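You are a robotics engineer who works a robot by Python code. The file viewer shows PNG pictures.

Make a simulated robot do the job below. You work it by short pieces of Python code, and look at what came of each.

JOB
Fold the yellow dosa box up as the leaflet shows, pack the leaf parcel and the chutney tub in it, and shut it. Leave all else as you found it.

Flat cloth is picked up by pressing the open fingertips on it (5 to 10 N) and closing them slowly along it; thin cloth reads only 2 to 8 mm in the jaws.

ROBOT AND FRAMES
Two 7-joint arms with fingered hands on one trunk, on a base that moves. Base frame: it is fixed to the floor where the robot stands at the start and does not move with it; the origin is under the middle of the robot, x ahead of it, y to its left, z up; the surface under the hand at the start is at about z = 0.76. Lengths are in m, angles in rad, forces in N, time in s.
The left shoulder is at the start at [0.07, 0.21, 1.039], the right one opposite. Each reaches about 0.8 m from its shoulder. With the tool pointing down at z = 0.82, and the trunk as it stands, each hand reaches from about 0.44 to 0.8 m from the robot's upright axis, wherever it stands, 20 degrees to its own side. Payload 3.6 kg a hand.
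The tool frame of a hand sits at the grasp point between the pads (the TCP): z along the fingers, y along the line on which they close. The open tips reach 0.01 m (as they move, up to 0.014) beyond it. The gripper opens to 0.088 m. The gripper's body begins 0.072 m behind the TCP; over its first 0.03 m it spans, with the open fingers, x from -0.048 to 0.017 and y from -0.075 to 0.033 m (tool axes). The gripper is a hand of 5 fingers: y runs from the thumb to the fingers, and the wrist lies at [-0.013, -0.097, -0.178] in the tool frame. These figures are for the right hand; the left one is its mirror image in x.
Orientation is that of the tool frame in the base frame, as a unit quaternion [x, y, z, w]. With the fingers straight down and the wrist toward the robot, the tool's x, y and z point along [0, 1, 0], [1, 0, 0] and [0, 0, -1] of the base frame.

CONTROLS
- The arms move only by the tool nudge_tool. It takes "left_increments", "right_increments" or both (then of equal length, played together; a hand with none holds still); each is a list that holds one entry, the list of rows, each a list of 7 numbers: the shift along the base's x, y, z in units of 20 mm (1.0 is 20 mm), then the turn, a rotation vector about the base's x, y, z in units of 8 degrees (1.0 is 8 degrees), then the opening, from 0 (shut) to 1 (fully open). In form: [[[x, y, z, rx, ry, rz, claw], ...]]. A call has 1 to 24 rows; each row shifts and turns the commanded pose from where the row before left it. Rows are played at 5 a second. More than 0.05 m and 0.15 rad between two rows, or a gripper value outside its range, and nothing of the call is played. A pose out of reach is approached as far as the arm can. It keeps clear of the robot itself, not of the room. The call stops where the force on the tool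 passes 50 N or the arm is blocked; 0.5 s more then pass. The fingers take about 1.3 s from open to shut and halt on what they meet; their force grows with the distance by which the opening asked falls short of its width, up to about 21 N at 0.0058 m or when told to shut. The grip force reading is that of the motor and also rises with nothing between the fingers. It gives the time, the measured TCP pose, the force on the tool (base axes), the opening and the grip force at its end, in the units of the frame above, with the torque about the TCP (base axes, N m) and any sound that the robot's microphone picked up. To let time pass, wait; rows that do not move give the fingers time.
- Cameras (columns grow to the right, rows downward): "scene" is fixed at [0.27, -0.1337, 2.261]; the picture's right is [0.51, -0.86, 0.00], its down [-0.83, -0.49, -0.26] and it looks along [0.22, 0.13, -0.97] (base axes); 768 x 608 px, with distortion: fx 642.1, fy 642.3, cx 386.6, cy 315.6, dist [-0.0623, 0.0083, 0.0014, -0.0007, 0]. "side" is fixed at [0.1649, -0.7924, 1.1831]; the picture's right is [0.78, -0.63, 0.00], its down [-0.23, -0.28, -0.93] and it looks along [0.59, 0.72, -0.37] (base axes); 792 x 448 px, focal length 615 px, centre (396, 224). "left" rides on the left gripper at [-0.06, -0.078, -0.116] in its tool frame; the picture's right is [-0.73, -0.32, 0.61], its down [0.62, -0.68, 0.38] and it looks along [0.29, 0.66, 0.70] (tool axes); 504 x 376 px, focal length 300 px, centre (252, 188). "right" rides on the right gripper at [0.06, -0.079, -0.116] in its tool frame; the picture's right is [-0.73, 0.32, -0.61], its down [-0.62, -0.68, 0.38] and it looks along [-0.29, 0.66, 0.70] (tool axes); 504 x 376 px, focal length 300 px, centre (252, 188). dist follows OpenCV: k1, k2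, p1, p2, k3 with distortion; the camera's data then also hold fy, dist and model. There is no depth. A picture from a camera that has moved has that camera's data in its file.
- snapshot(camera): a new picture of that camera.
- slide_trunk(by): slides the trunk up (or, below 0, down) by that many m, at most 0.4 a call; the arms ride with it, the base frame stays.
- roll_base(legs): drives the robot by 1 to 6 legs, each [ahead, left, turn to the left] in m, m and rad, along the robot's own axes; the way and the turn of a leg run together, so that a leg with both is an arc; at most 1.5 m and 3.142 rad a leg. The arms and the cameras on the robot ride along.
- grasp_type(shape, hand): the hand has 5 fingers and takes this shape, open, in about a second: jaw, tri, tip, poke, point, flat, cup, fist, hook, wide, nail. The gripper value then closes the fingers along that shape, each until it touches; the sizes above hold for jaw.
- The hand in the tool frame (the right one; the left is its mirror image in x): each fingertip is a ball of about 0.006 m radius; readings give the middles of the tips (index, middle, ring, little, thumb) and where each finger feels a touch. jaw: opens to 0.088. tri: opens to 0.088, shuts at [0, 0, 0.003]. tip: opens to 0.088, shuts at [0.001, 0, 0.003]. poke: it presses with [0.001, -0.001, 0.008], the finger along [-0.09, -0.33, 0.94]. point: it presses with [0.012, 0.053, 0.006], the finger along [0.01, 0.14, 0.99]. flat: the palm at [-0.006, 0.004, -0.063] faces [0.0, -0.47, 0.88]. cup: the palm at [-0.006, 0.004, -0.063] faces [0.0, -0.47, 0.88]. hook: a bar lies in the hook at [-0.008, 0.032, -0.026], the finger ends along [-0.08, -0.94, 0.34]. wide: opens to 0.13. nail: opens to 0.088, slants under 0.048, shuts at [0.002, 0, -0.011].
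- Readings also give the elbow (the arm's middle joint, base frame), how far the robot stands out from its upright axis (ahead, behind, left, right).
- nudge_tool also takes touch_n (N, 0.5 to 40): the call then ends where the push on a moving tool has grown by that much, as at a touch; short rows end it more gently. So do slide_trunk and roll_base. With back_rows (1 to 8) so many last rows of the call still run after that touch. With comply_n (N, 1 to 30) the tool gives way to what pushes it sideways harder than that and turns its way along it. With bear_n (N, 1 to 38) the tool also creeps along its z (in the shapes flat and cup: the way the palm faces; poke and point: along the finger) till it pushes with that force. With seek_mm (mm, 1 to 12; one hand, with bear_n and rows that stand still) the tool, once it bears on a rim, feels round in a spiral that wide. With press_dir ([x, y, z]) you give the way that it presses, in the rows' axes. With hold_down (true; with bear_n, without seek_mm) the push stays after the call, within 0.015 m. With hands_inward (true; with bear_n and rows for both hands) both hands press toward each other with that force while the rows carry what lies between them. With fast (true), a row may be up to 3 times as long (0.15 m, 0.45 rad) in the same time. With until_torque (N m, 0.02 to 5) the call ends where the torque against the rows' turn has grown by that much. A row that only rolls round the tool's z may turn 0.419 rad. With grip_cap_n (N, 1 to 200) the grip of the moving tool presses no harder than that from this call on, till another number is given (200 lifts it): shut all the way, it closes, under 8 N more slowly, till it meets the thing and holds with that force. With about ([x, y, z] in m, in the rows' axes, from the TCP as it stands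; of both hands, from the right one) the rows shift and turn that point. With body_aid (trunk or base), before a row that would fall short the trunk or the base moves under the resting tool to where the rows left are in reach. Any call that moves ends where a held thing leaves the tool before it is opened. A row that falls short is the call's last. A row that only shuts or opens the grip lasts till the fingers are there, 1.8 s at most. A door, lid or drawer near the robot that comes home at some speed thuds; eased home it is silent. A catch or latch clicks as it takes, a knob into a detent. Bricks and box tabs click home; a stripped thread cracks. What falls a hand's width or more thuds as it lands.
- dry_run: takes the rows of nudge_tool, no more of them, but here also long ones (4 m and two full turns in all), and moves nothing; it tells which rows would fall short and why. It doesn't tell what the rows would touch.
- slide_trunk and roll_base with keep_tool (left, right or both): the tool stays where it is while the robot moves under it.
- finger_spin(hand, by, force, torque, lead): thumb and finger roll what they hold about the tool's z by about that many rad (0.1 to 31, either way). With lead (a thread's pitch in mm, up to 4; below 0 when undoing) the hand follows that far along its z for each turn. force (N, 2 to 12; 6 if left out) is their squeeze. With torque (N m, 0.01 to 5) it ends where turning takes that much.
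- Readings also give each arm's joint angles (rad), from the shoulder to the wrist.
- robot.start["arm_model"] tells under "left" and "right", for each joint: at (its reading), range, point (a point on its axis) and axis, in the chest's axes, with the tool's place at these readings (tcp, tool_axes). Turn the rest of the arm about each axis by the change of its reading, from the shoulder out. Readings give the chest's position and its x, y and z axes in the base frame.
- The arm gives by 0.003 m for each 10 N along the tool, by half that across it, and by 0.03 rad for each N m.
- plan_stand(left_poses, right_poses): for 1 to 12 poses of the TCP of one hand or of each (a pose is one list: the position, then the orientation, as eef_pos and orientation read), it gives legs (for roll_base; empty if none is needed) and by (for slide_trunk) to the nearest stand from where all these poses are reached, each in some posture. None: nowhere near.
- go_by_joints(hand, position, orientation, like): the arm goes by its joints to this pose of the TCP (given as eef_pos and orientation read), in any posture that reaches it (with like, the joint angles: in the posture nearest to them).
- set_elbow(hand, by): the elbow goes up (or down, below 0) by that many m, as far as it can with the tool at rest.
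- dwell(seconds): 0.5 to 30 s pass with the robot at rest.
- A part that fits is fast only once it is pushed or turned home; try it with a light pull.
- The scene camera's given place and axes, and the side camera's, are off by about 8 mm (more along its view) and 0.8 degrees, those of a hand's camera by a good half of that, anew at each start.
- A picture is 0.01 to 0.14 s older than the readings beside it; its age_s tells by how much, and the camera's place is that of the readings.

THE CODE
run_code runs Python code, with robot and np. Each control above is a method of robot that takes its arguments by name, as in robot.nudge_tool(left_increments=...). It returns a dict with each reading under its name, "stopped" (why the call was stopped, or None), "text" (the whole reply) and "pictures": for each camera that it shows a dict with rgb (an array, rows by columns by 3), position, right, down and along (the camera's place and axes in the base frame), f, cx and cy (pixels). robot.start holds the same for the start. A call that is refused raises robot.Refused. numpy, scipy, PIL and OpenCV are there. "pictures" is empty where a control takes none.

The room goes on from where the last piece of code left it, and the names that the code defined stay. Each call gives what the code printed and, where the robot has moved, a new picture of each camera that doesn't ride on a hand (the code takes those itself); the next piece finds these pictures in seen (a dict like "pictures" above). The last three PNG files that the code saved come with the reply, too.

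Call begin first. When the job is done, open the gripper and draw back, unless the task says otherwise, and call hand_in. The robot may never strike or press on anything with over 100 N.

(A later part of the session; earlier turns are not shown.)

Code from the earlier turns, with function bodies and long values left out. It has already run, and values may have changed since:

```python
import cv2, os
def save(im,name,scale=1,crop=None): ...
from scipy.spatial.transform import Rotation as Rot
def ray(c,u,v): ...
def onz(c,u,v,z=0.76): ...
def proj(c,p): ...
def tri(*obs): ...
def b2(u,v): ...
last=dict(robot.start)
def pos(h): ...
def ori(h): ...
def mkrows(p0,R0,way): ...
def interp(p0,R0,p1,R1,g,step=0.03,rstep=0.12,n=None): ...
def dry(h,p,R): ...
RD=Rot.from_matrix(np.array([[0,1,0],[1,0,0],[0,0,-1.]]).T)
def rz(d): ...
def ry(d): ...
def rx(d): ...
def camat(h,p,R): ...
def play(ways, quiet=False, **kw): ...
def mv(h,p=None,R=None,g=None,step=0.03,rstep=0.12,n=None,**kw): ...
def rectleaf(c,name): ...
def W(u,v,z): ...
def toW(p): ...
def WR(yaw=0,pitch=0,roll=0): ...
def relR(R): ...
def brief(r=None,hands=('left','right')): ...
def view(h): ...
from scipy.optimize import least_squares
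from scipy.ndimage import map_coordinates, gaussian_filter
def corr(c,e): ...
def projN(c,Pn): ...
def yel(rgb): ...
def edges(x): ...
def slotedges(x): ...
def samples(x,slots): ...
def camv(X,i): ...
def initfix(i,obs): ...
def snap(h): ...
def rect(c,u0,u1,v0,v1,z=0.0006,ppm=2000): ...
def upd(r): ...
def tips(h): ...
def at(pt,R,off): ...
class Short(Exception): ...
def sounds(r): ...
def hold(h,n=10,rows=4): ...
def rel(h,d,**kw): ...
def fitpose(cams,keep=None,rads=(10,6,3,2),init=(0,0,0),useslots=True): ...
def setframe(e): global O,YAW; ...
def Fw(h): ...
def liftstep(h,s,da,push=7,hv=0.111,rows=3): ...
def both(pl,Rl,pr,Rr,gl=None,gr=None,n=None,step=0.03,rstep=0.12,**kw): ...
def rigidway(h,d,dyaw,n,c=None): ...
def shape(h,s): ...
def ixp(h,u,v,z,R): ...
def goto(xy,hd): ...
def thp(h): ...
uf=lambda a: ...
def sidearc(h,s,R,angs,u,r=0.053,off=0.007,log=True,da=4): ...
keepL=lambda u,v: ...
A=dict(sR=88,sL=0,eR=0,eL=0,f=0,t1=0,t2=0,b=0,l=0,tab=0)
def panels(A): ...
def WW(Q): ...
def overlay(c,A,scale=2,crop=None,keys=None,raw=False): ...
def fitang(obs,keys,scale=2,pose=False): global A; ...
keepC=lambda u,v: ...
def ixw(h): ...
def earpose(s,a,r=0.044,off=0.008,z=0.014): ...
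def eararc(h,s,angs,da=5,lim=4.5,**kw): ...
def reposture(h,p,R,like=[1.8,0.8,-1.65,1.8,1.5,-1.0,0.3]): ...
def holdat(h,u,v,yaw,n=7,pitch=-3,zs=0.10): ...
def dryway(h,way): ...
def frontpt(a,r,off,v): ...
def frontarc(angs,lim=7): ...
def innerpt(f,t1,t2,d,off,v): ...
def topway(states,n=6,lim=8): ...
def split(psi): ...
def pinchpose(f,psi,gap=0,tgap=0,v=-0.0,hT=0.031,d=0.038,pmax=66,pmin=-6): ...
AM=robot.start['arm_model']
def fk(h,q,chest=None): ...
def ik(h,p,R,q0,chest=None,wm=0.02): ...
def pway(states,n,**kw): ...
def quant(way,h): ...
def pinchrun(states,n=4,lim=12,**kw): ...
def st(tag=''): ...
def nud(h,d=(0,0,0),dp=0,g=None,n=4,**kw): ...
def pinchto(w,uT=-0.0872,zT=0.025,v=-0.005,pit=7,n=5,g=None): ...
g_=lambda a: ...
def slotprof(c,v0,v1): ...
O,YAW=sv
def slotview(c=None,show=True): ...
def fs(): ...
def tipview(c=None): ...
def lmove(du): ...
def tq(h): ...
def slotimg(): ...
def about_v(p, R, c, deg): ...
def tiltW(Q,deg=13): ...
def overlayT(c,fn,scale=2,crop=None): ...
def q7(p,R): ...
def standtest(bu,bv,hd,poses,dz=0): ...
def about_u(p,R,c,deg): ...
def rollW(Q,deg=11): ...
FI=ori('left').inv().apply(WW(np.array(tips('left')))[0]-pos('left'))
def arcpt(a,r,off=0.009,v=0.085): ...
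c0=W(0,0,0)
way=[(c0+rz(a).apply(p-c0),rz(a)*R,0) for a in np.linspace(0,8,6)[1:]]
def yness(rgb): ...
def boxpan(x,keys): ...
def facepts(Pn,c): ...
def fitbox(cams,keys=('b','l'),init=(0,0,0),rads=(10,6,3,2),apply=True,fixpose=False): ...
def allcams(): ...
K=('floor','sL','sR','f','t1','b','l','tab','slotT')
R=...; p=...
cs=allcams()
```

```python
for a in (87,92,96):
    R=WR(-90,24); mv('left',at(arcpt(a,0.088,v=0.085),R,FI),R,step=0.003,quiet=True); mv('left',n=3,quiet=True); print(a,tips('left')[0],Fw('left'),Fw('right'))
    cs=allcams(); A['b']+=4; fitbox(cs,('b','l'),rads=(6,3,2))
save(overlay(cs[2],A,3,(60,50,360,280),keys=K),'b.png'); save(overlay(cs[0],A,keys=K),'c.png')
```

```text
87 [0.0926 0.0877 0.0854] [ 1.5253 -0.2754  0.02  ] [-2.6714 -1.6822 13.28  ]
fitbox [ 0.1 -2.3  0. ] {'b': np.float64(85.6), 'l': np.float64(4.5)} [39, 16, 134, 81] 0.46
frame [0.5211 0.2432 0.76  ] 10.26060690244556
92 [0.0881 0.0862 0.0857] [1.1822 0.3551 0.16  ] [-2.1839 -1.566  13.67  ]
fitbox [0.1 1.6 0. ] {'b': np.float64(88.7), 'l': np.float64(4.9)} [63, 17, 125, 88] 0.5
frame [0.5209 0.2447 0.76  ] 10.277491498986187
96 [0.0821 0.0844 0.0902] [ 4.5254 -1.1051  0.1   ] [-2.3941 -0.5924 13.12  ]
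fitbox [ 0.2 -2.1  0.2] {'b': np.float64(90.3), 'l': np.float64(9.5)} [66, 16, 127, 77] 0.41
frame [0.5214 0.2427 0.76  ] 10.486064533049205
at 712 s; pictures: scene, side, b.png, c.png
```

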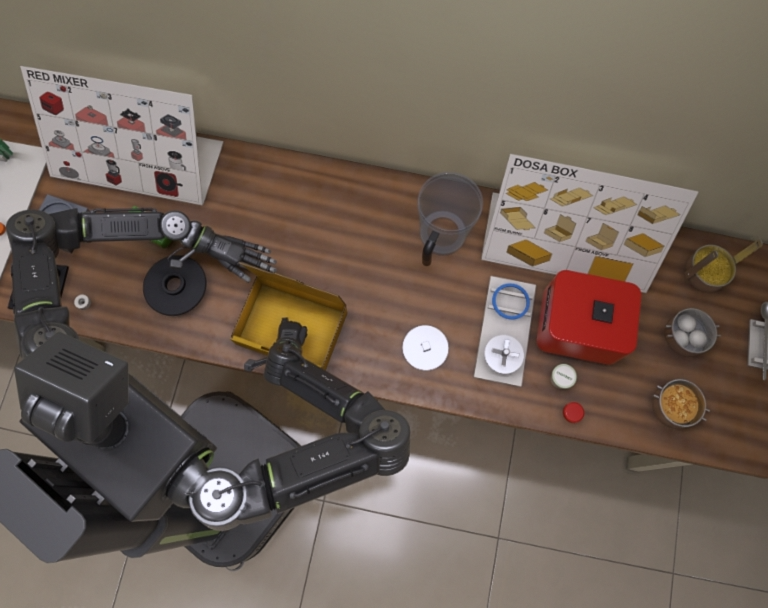

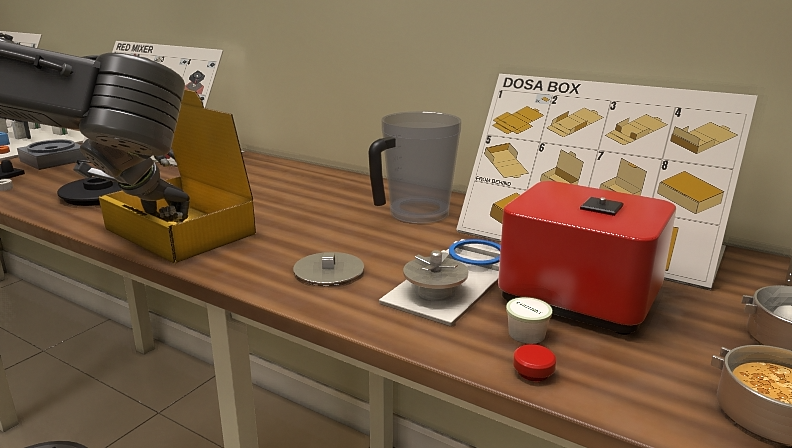

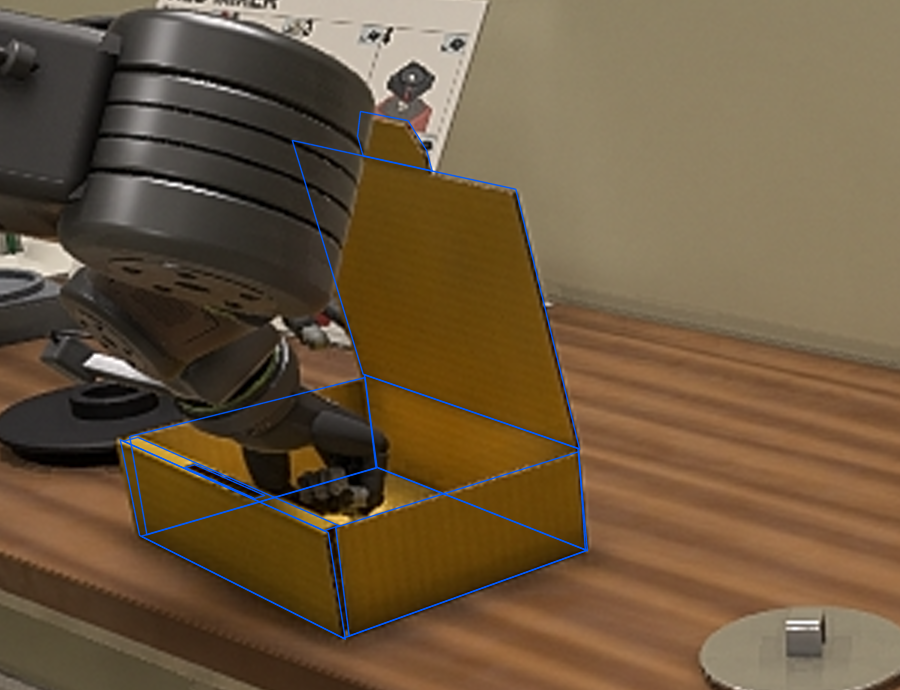

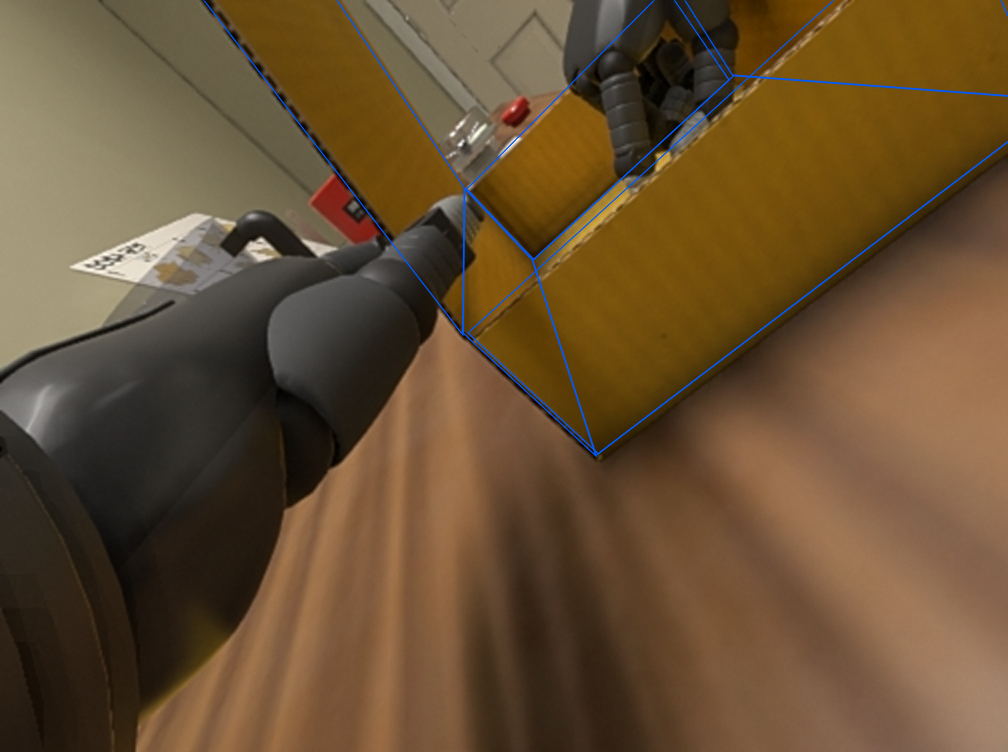

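```python
robot.dwell(seconds=3)
for a in (85,72,60,50):
    R=WR(-90,24); mv('left',at(arcpt(a,0.088,v=0.087),R,FI),R,step=0.006,quiet=True)
brief()
rel('left',(0,0.07,0.01),step=0.015,quiet=True)
rel('left',(-0.08,0.0,0.07),step=0.02,quiet=True)
rel('right',(0,0,0.012),n=3,quiet=True); rel('right',(0,0,0.10),step=0.02,quiet=True); rel('right',(-0.04,-0.06,0.05),quiet=True)
cs=allcams(); A.update(b=62,l=-1); fitbox(cs,('b','l','tab'))
save(overlay(cs[1],A,keys=K),'a.png'); save(overlay(cs[2],A,3,(60,50,360,280),keys=K),'b.png'); save(overlay(cs[0],A,keys=K),'c.png')
```

```text
t=719.9 stop=None
  l W=[0.1536 0.1532 0.0099] ypr=(-90.3,23.9,-0.2) F=[-0.35 -0.24  0.1 ] w=0.0807 g=0.0
  r W=[-0.0347 -0.003   0.0088] ypr=(17.8,-1.4,0.6) F=[-1.21  1.14 14.4 ] w=0.0003 g=0.1 right_touch=[[0.0118, 0.0572, 0.0035], None, None, None, None]
fitbox [-4.2  2.5  0. ] {'b': np.float64(63.5), 'l': np.float64(1.8), 'tab': np.float64(-0.4)} [122, 93, 151, 121] 0.51
frame [0.5168 0.2444 0.76  ] 10.529979813705038
at 727 s; pictures: scene, side, a.png, b.png, c.png
```

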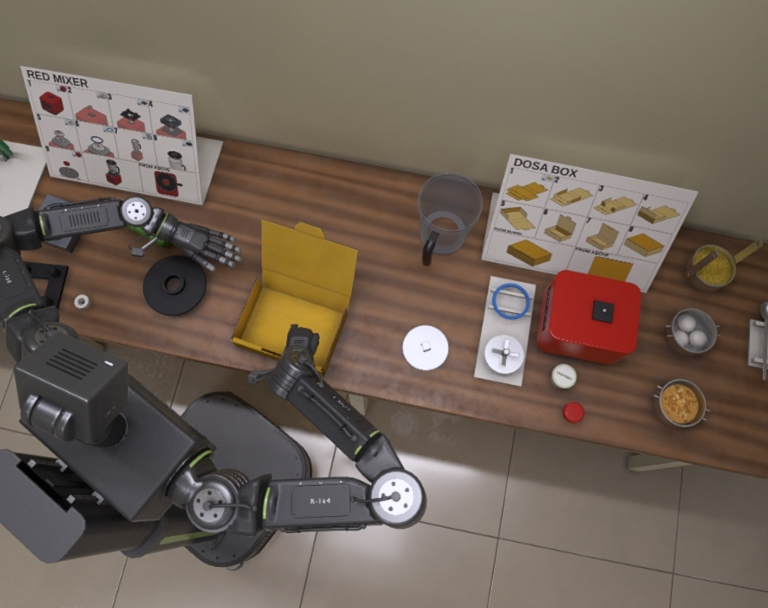

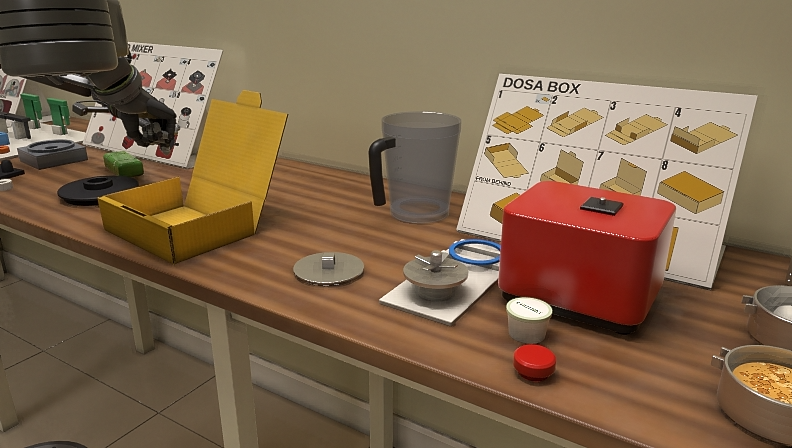

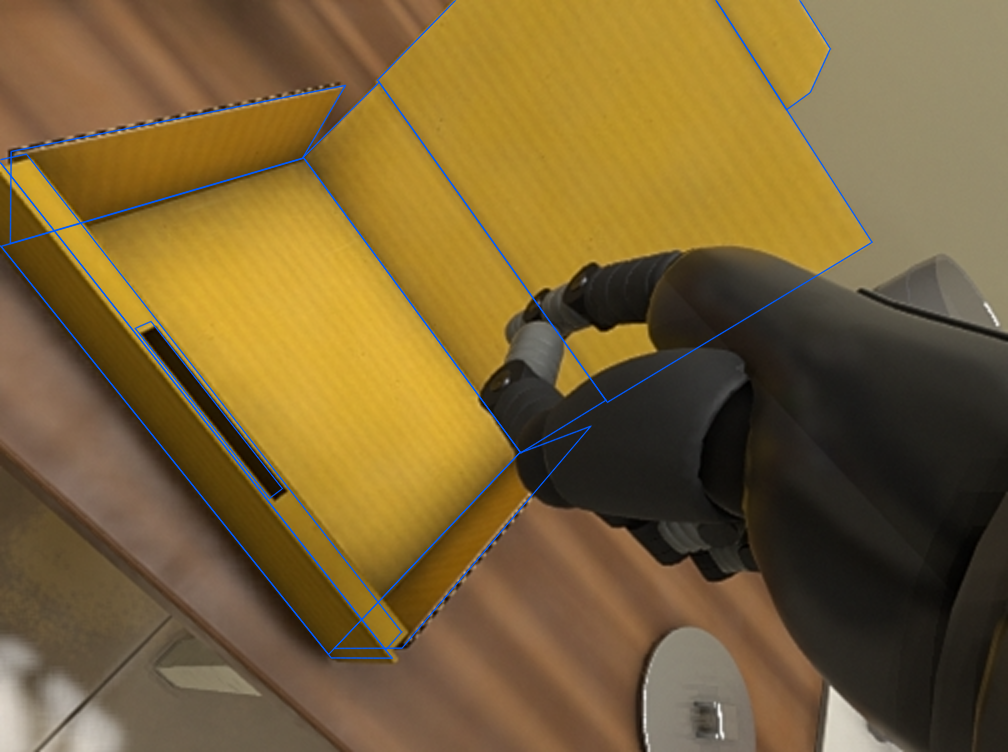

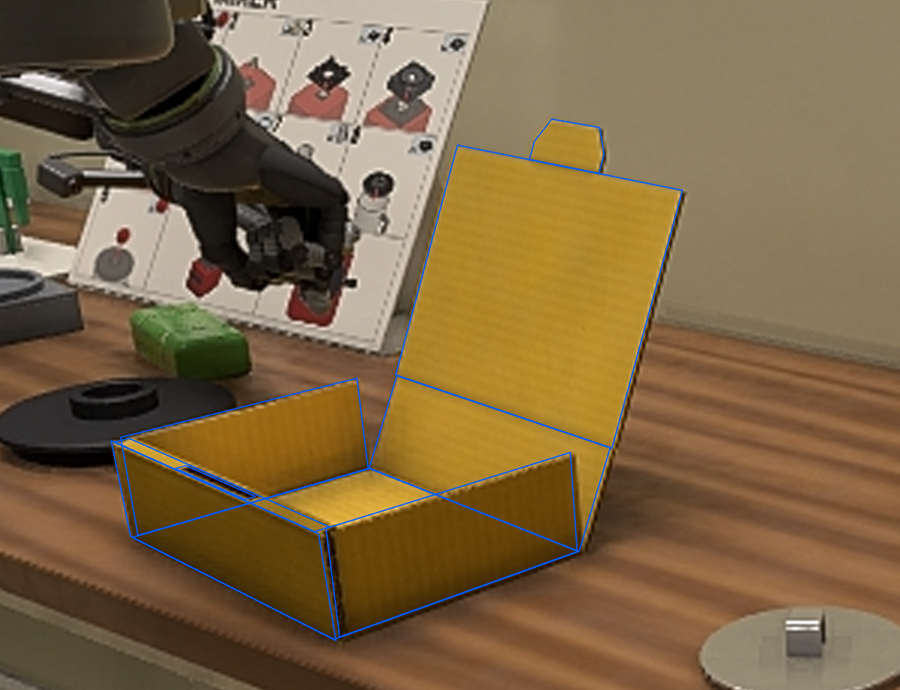

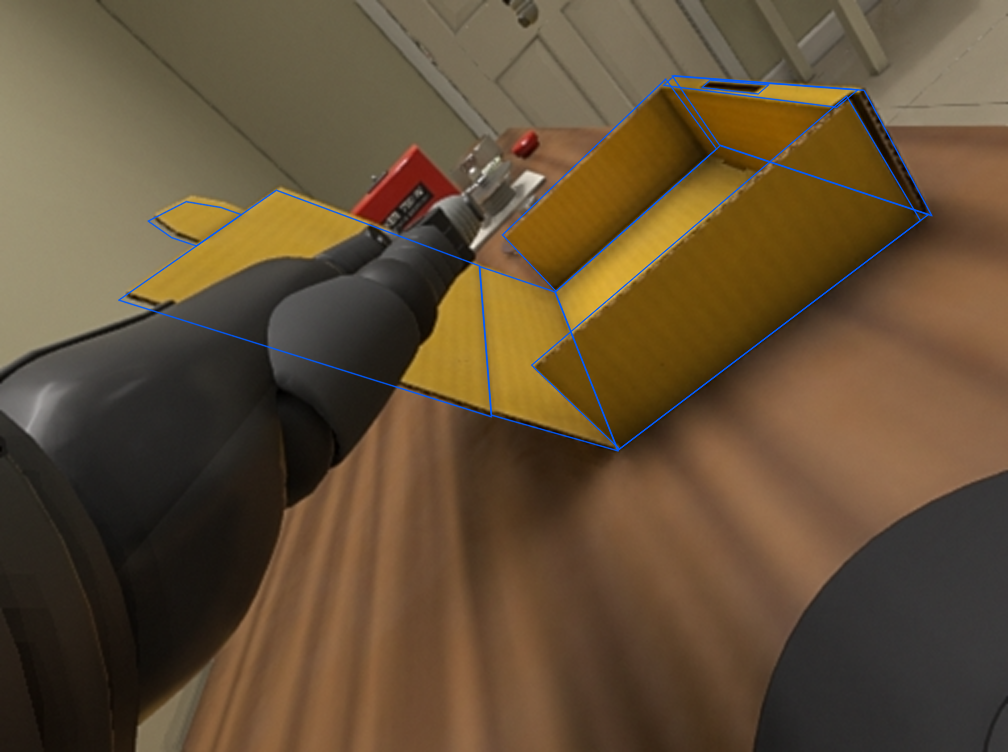

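```python
C=panels(A)['tab'][[0,5]].mean(0); print(C, toW(np.r_[last['robot x, y, heading'][:2],0]),np.degrees(last['robot x, y, heading'][2])-YAW)
print(AM['right']['range'])
def tabpose(p,lever=0.017,slack=10,v=0.008,yaw=0):
    al=np.radians(90+p-slack); R=WR(yaw,p)
    return at(W(C[0]+lever*np.cos(al),v,C[2]+lever*np.sin(al)),R,[0,-0.004,0.003]),R
for q0 in ([0.8,0.3,-0.3,1.5,0,0,0],[1.0,0.5,-0.8,1.6,0.5,-0.3,0.3],[1.8,0.8,-1.65,1.8,1.5,-1.0,0.3]):
    q=np.array(q0); print(q0)
    for p in (75,60,40,20,0,-10):
        q,e,m=ik('right',*tabpose(p),q); print('  ',p,q.round(2),round(e,4),round(m,2))
```

```text
[0.1752 0.     0.2018] [-0.4006  0.1494 -0.76  ] -18.379501606997316
[[-1.15192, 2.96706], [-0.40143, 2.56563], [-2.56563, 2.56563], [0.03491, 2.51327], [-2.86234, 2.86234], [-1.41372, 1.41372], [-3.00197, 3.00197]]
[0.8, 0.3, -0.3, 1.5, 0, 0, 0]
   75 [ 0.38  0.17 -0.78  1.83 -1.24 -0.53  1.44] 0.0001 0.58
   60 [ 0.56  0.25 -0.88  1.94 -0.6  -0.81  1.01] 0.0 0.57
   40 [ 0.68  0.15 -0.77  1.94 -0.12 -1.16  0.65] 0.0002 0.25
   20 [ 1.72  0.37 -1.74  1.76  0.7  -1.07  1.4 ] 0.0001 0.34
   0 [ 1.87  0.22 -1.85  1.44  1.34 -1.02  1.04] 0.0001 0.4
   -10 [ 1.89  0.11 -1.91  1.21  1.64 -1.08  0.81] 0.0001 0.34
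[1.0, 0.5, -0.8, 1.6, 0.5, -0.3, 0.3]
   75 [ 0.48  0.26 -0.91  1.83 -1.21 -0.66  1.52] 0.0001 0.66
   60 [ 0.58  0.27 -0.9   1.94 -0.61 -0.83  1.05] 0.0 0.57
   40 [ 0.69  0.15 -0.78  1.94 -0.12 -1.16  0.66] 0.0002 0.25
   20 [ 1.72  0.37 -1.74  1.76  0.7  -1.07  1.4 ] 0.0001 0.34
   0 [ 1.87  0.22 -1.85  1.44  1.34 -1.02  1.04] 0.0001 0.4
   -10 [ 1.89  0.11 -1.91  1.21  1.64 -1.08  0.81] 0.0001 0.34
[1.8, 0.8, -1.65, 1.8, 1.5, -1.0, 0.3]
   75 [ 0.67  0.37 -1.14  1.83 -1.14 -0.86  1.64] 0.0001 0.56
   60 [ 0.62  0.3  -0.95  1.94 -0.61 -0.86  1.1 ] 0.0 0.55
   40 [ 0.7   0.16 -0.79  1.94 -0.11 -1.17  0.67] 0.0002 0.25
   20 [ 1.72  0.37 -1.74  1.76  0.7  -1.07  1.4 ] 0.0001 0.34
   0 [ 1.87  0.22 -1.85  1.44  1.34 -1.02  1.04] 0.0001 0.4
   -10 [ 1.89  0.11 -1.91  1.21  1.64 -1.08  0.81] 0.0001 0.34
at 727 s; pictures: none, as the robot has not moved
```

```python
for dz in (0.08,0.14):
  for back in (0,0.05):
    q=np.array([0.8,0.3,-0.3,1.5,0,0,0]); print(dz,back)
    for p in (75,60,40,25,10):
        q,e,m=ik('right',*tabpose(p),q,chest=np.array([-back,0,dz])); print('  ',p,q.round(2),round(e,4),round(m,2))
print(last['chest position'])
```

```text
0.08 0
   75 [ 0.22  0.07 -0.66  1.63  1.21  0.4  -1.12] 0.0001 0.47
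   60 [ 0.5   0.3  -0.98  1.79  2.24  0.72 -1.79] 0.0002 0.62
   40 [ 0.49  0.14 -0.76  1.85  2.86  0.94 -2.47] 0.0198 0.0
   25 [ 0.41 -0.29 -0.42  1.77  2.86  1.18 -3.  ] 0.1254 0.0
   10 [ 0.57 -0.36 -0.36  1.6   2.86  1.41 -3.  ] 0.2022 0.0
0.08 0.05
   75 [ 0.39  0.05 -0.71  1.42  1.2   0.45 -1.  ] 0.0001 0.46
   60 [ 0.61  0.24 -0.99  1.59  2.23  0.65 -1.7 ] 0.0002 0.63
   40 [ 0.55  0.03 -0.68  1.63  2.86  0.83 -2.53] 0.0635 0.0
   25 [ 0.55 -0.33 -0.34  1.54  2.86  1.08 -3.  ] 0.1524 0.0
   10 [ 0.74 -0.4  -0.27  1.33  2.86  1.32 -3.  ] 0.2069 0.0
0.14 0
   75 [ 0.22  0.07 -0.7   1.43  0.9   0.54 -0.78] 0.0001 0.47
   60 [ 0.36  0.22 -0.89  1.63  1.94  0.57 -1.59] 0.0001 0.62
   40 [ 0.64  0.31 -1.08  1.74  2.75  0.89 -2.02] 0.0005 0.11
   25 [ 0.32 -0.26 -0.41  1.69  2.86  1.   -3.  ] 0.1002 0.0
   10 [ 0.49 -0.33 -0.37  1.54  2.86  1.29 -3.  ] 0.1665 0.0
0.14 0.05
   75 [ 0.41  0.04 -0.77  1.2   0.95  0.6  -0.7 ] 0.0001 0.45
   60 [ 0.5   0.16 -0.91  1.42  1.9   0.53 -1.46] 0.0001 0.57
   40 [ 0.77  0.26 -1.12  1.52  2.79  0.79 -1.96] 0.0005 0.07
   25 [ 0.47 -0.31 -0.34  1.45  2.86  0.91 -3.  ] 0.1236 0.0
   10 [ 0.65 -0.38 -0.27  1.26  2.86  1.17 -3.  ] 0.1784 0.0
[0.1007, 0.3185, 1.1145]
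at 727 s; pictures: none, as the robot has not moved
```

```python
for dz in (0.08,0.14):
  for back in (0,0.05):
    q=np.array([0.7,0.3,-0.9,1.8,0,-1.0,0.6]); print(dz,back)
    for p in (10,25,40,55,65,75):
        q,e,m=ik('right',*tabpose(p),q,chest=np.array([-back,0,dz])); print('  ',p,q.round(2),round(e,4),round(m,2))
```

```text
0.08 0
   10 [ 1.55  0.31 -1.72  1.61  0.77 -1.05  1.26] 0.0001 0.37
   25 [ 1.46  0.38 -1.73  1.78  0.32 -1.08  1.5 ] 0.0001 0.34
   40 [ 0.79  0.35 -1.12  1.85 -0.23 -1.04  1.09] 0.0001 0.38
   55 [ 0.53  0.3  -0.98  1.82 -0.71 -0.78  1.21] 0.0 0.63
   65 [ 0.45  0.28 -0.96  1.75 -1.12 -0.67  1.51] 0.0 0.68
   75 [ 0.47  0.29 -1.04  1.63 -1.53 -0.74  1.92] 0.0001 0.67
0.08 0.05
   10 [ 1.45  0.22 -1.57  1.34  0.78 -1.    1.03] 0.0001 0.41
   25 [ 1.34  0.32 -1.56  1.55  0.34 -0.97  1.29] 0.0001 0.44
   40 [ 0.98  0.33 -1.25  1.64 -0.17 -0.93  1.24] 0.0 0.48
   55 [ 0.72  0.29 -1.09  1.62 -0.69 -0.75  1.38] 0.0 0.66
   65 [ 0.62  0.25 -1.04  1.55 -1.12 -0.67  1.67] 0.0 0.65
   75 [ 0.63  0.24 -1.1   1.42 -1.52 -0.76  2.05] 0.0001 0.64
0.14 0
   10 [ 1.34  0.3  -1.62  1.55  0.59 -1.04  1.22] 0.0001 0.37
   25 [ 1.14  0.37 -1.52  1.7   0.12 -1.05  1.34] 0.0001 0.36
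   40 [ 0.68  0.33 -1.13  1.74 -0.39 -0.91  1.17] 0.0 0.51
   55 [ 0.48  0.29 -1.03  1.67 -0.94 -0.71  1.45] 0.0 0.7
   65 [ 0.44  0.28 -1.04  1.57 -1.38 -0.69  1.82] 0.0 0.68
   75 [ 0.48  0.27 -1.14  1.43 -1.7  -0.85  2.16] 0.0001 0.56
0.14 0.05
   10 [ 1.25  0.2  -1.45  1.28  0.6  -0.98  0.97] 0.0001 0.43
   25 [ 1.09  0.28 -1.39  1.46  0.16 -0.92  1.18] 0.0 0.49
   40 [ 0.82  0.28 -1.19  1.52 -0.34 -0.81  1.26] 0.0 0.6
   55 [ 0.64  0.25 -1.1   1.47 -0.93 -0.67  1.59] 0.0 0.65
   65 [ 0.6   0.22 -1.11  1.36 -1.38 -0.69  1.97] 0.0001 0.63
   75 [ 0.63  0.19 -1.21  1.2  -1.67 -0.87  2.29] 0.0001 0.55
at 727 s; pictures: none, as the robot has not moved
```

```python
r=upd(robot.slide_trunk(by=0.12)); print(r['stopped'],last['chest position'])
shape('left','point'); shape('right','jaw')
mv('right',pos('right')+rz(YAW).apply([0.02,-0.02,0.03]),g=0.5,quiet=True)
p,R=tabpose(15,lever=0.014,slack=40); 
reposture('right',p+[0,0,0.07]+rz(YAW).apply([-0.02,0,0]),R,like=[1.3,0.32,-1.6,1.6,0.45,-1.04,1.25])
holdat('left',-0.025,0.07,-88,n=10,zs=0.11)
cs=allcams(); fitbox(cs,('b','l'),rads=(6,3,2))
save(overlay(cs[1],A,keys=K),'a.png'); save(overlay(cs[2],A,3,(60,20,360,280),keys=K),'b.png'); print(last['right_elbow'] if 'right_elbow' in last else last.keys())
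```

```text
None [0.101, 0.32, 1.2319]
left point [[-0.0118, 0.0561, 0.0], [0.0081, -0.0064, -0.0442], [0.0212, -0.009, -0.048], [0.0322, -0.0088, -0.0499], [-0.015, 0.0282, -0.0223]]
right jaw [[0.0043, 0.0496, 0.0024], [-0.0084, 0.0463, 0.0047], [-0.0225, 0.0458, 0.0007], [-0.0366, 0.0401, -0.0124], [0.0006, -0.0465, 0.002]]
[1.429, 0.382, -1.518, 1.761, 0.613, -1.197, 1.218] None
t=740.9 stop=None
  l W=[-0.0161  0.1207  0.047 ] ypr=(-88.1,-1.0,-0.7) Fm=[0.5  3.08 7.81] w=0.0000 g=0.1 left_touch=[None, None, None, None, [-0.0138, 0.0112, -0.0166]]
[-0.0267  0.0671  0.0465]
fitbox [ 0.4 -1.9  0.5] {'b': np.float64(59.9), 'l': np.float64(4.6)} [78, 30, 156, 76] 0.55
frame [0.5176 0.2427 0.76  ] 11.006632102862886
[0.4188, -0.0231, 1.1941]
at 741 s; hardest force stop 57 N; pictures: scene, side, a.png, b.png
```

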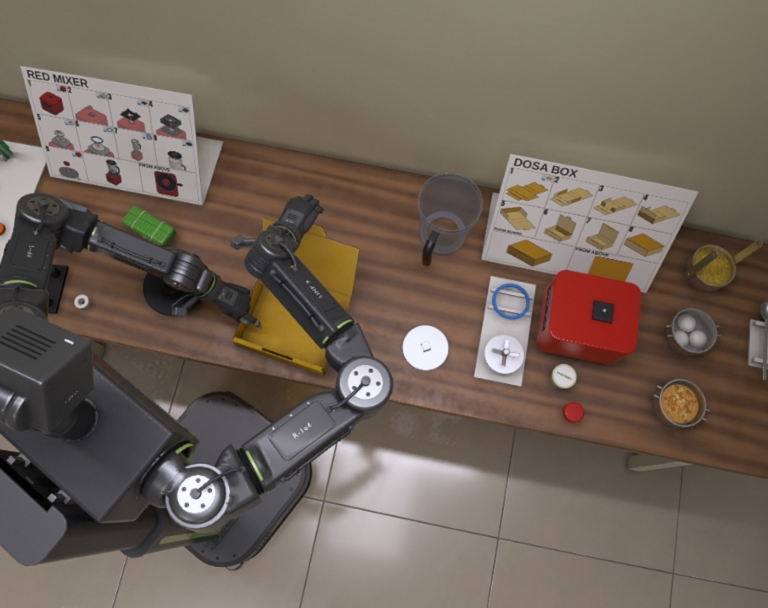

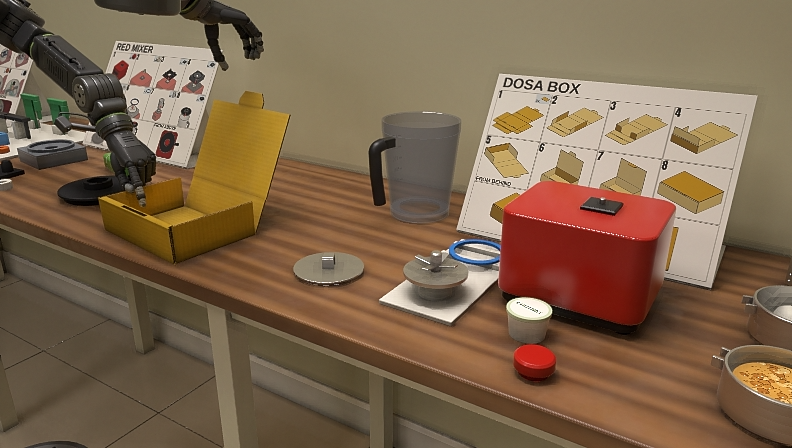

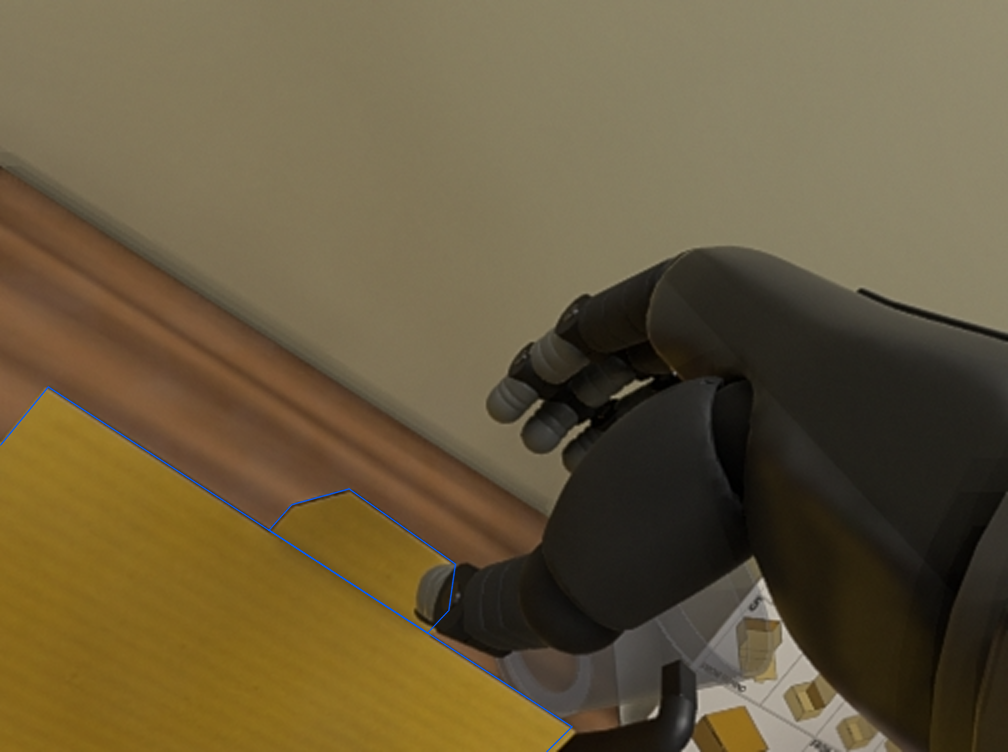

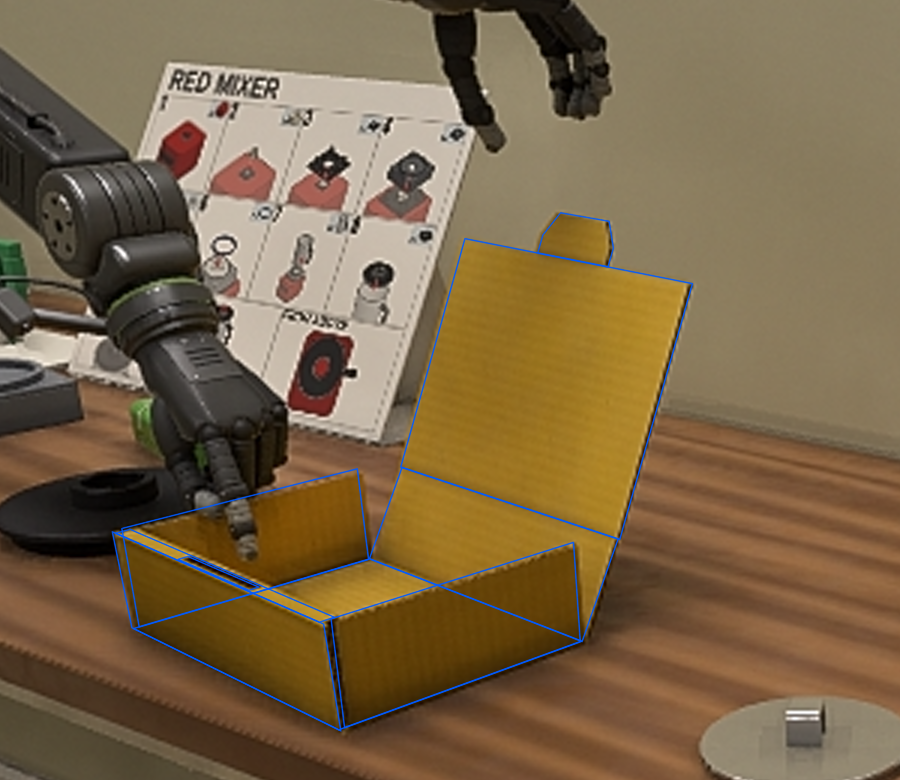

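```python
rel('left',(0,0,0.012),n=3,quiet=True); rel('left',(0,0.0,0.06),step=0.02)
c=snap('left'); save(overlay(c,A,keys=K,raw=True),'a.png')
cs=allcams(); fitbox(cs,('b','l','sL','sR'),rads=(6,3,2))
save(overlay(cs[0],A,keys=K),'b.png')
def holdat(h,u,v,yaw,n=7,pitch=-3,zs=0.10,z0=0.0):
    R=WR(yaw,pitch)
    mv(h,ixp(h,u,v,zs,R),R,quiet=True)
    r=mv(h,ixp(h,u,v,z0+0.014,R),R,step=0.005,quiet=True,touch_n=4)
    if r['stopped']: brief(); raise Exception('early touch')
    mv(h,ixp(h,u,v,z0,R),R,step=0.002,touch_n=3,quiet=True)
    hold(h,n,6); print(tips(h)[0])
```

```text
t=743.1 stop=None
  l W=[-0.015   0.1239  0.1151] ypr=(-88.6,-1.4,-0.4) F=[0.45 0.22 0.  ] w=0.0000 g=0.0
fitbox [-0.1 -0.3 -0.3] {'b': np.float64(58.6), 'l': np.float64(7.3), 'sL': np.float64(91.1), 'sR': np.float64(93.4)} [102, 29, 172, 89] 0.61
frame [0.5175 0.2423 0.76  ] 10.688986757525086
at 743 s; pictures: scene, side, a.png, b.png
```

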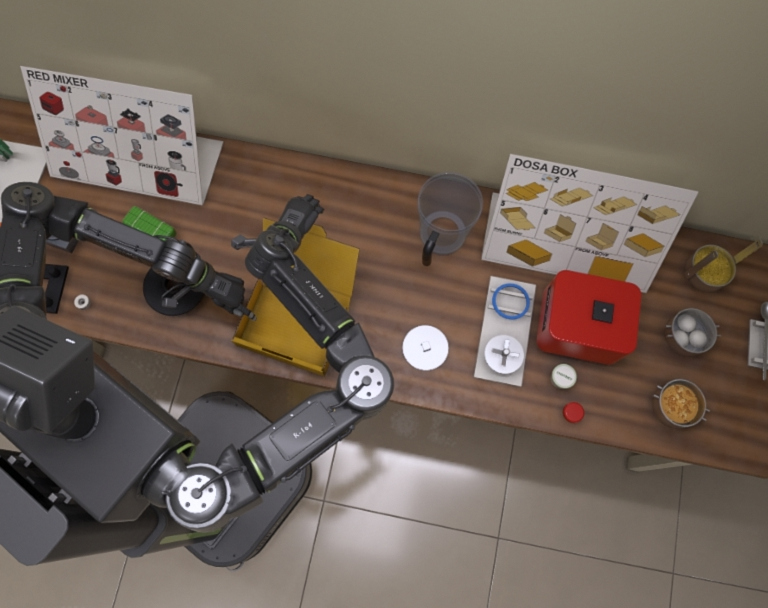

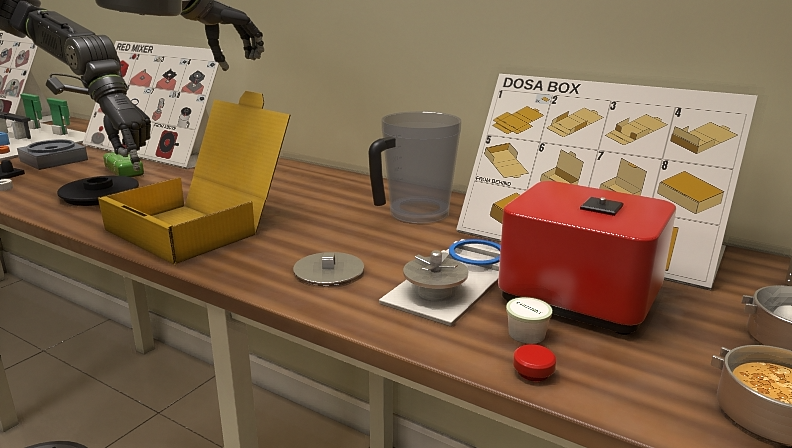

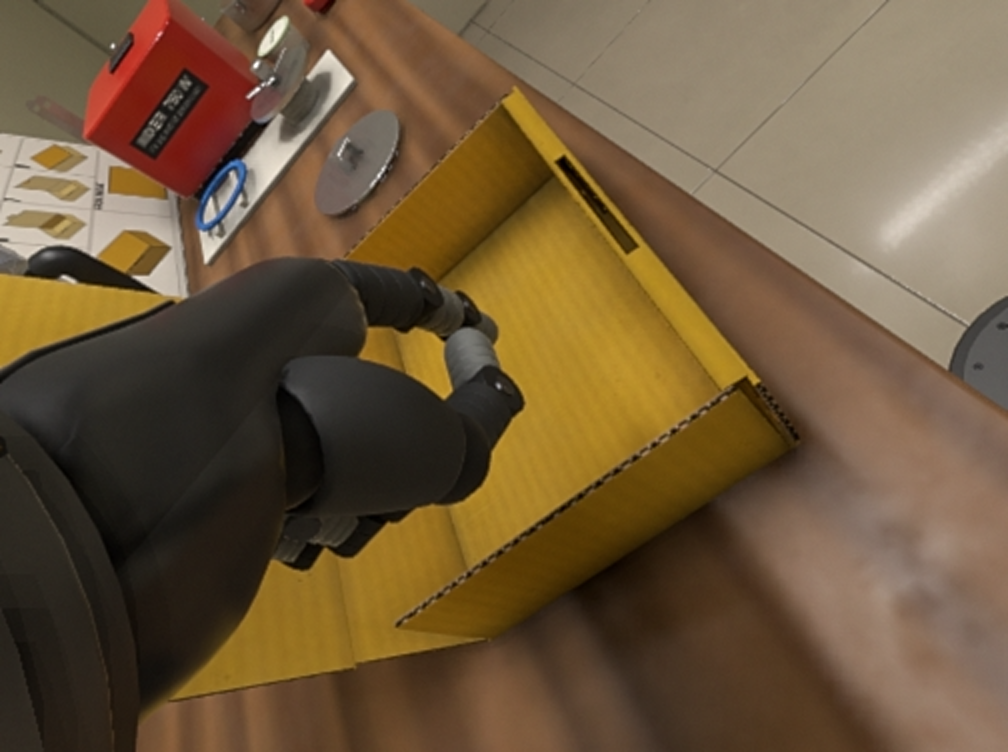

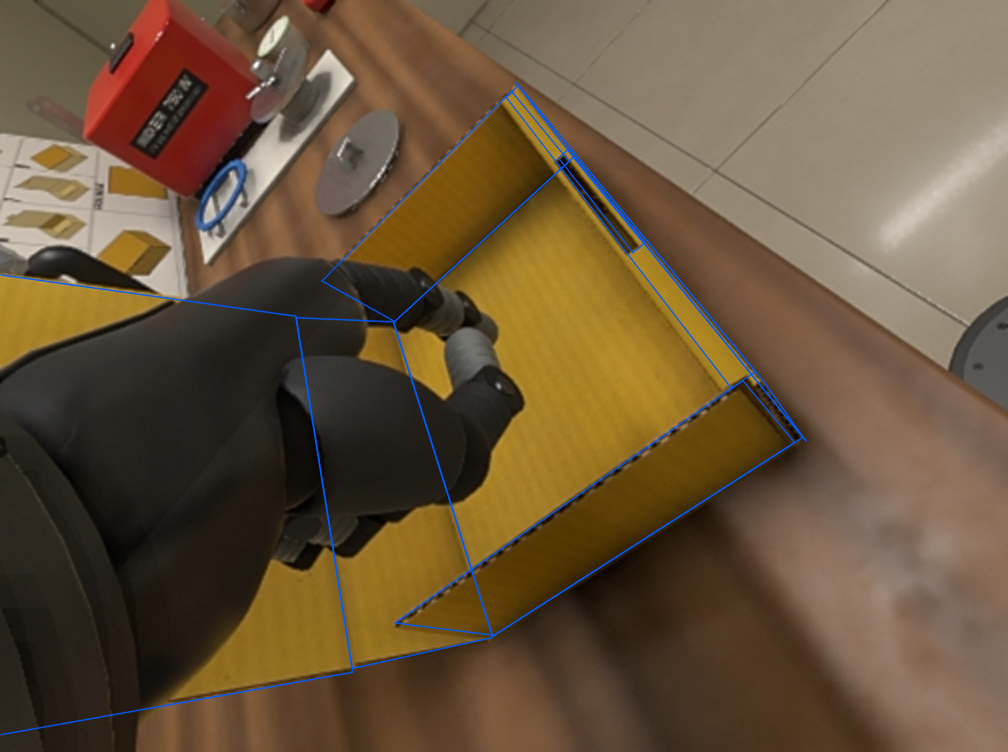

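```python
A.update(sL=90,sR=90)
holdat('left',-0.0765,0.075,-88,n=6,zs=0.11,z0=0.064)
C=panels(A)['tab'][[0,5]].mean(0); print(C)
th=np.radians(A['b']+A['l']); d=np.array([np.cos(th),0,np.sin(th)])
R=WR(6,10)
Pp=C+0.015*d+[0,0.008,0]
mv('right',at(WW(Pp),R,[0,-0.004,0.003]),R,g=0.55,step=0.006,touch_n=2.5)
print(tips('right'))
save(overlay(snap('right'),A,keys=K),'a.png'); save(overlay(snap('side'),A,5,(170,40,330,160),keys=K),'b.png')
```

```text
t=749.5 stop=None
  l W=[-0.0672  0.1292  0.0703] ypr=(-87.9,-2.3,0.1) Fm=[-0.12  1.18  4.34] w=0.0807 g=0.1 left_touch=[[-0.01, 0.0578, 0.0031], None, None, None, None]
[-0.0767  0.0741  0.0694]
[0.1786 0.     0.1998]
t=753.0 stop=None
  r W=[0.1879 0.0078 0.2165] ypr=(6.2,10.2,0.3) F=[-0.95  0.89  0.  ] w=0.0469 g=0.1
[[ 0.2168  0.0158  0.2181]
 [ 0.2184  0.002   0.2181]
 [ 0.2198 -0.0123  0.2217]
 [ 0.2215 -0.0248  0.2314]
 [ 0.1593  0.0049  0.2092]]
at 753 s; pictures: scene, side, a.png, b.png
```

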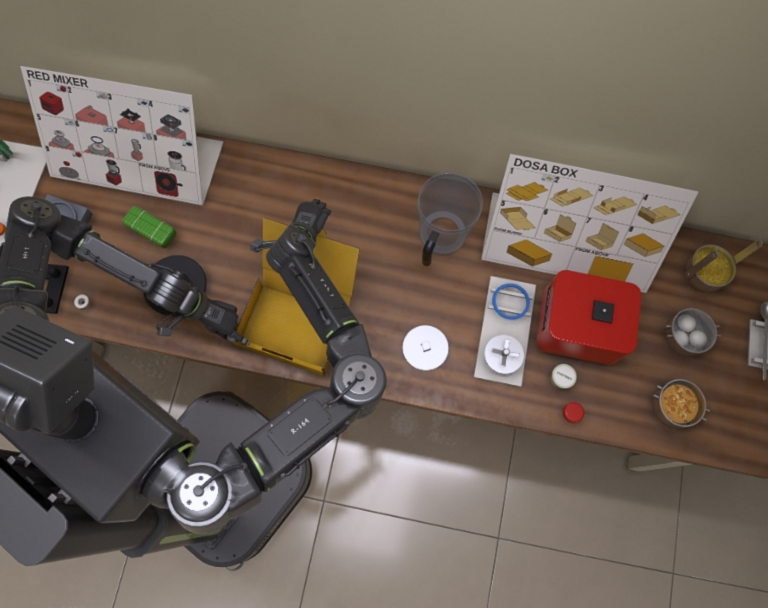

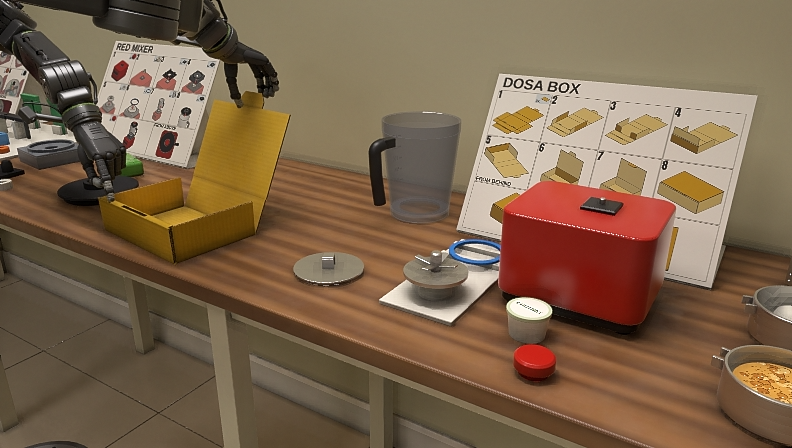

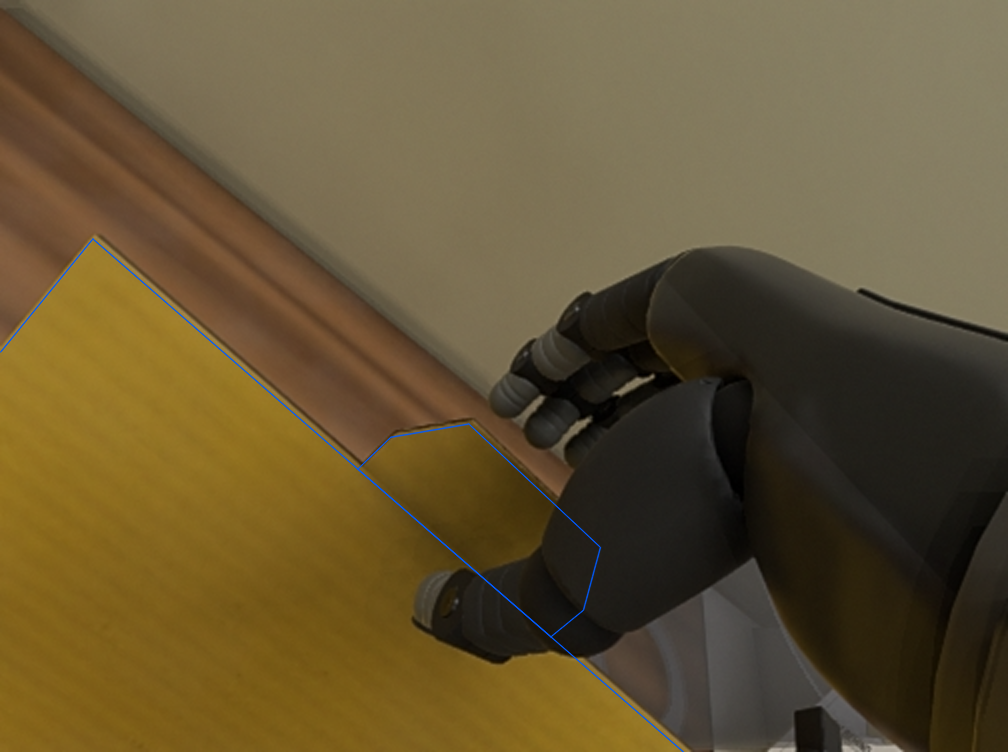

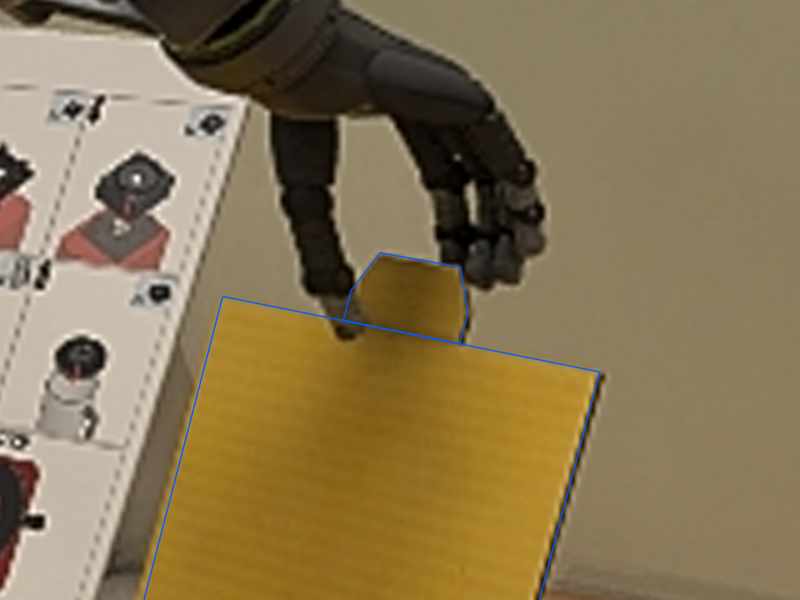

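```python
mv('right',g=0.2,n=3,quiet=True); mv('right',g=0.0,n=4,quiet=True); mv('right',n=2)
def tabpose(p,lever=0.016,slack=10,v=0.008,yaw=6,du=0):
    al=np.radians(90+p-slack); R=rz(YAW)*ry(-p)*rz(yaw)*RD
    return at(W(C[0]+du+lever*np.cos(al),v,C[2]+lever*np.sin(al)),R,[0,-0.004,0.003]),R
save(snap('side'),'a.png',5,(170,40,330,160))
way=[tabpose(p)+(0,) for p in np.arange(10,41,3)]
dryway('right',way+[tabpose(70)+(0,)])
play({'right':way})
save(snap('side'),'b.png',5,(170,40,330,160)); save(snap('right'),'c.png',2)
```

```text
t=757.1 stop=None
  r W=[0.1875 0.0074 0.2163] ypr=(6.4,10.1,0.3) Fm=[-0.77  0.24  0.18] w=0.0003 g=21.2 right_touch=[[0.0039, 0.0019, 0.0025], [-0.0076, 0.0019, 0.0032], [-0.0225, -0.0006, -0.0013], None, [0.0005, -0.002, 0.0026]]
  dry: every row is in reach
t=759.9 stop=None
  r W=[0.1717 0.0094 0.2184] ypr=(4.5,39.8,-3.7) F=[ 0.47 -0.19  1.  ] w=0.0003 g=20.9 right_touch=[[0.0083, 0.0025, 0.0017], [-0.0071, 0.0002, 0.002], [-0.0231, 0.0001, -0.0015], None, [0.0023, -0.0037, 0.0031]]
at 760 s; pictures: scene, side, a.png, b.png, c.png
```

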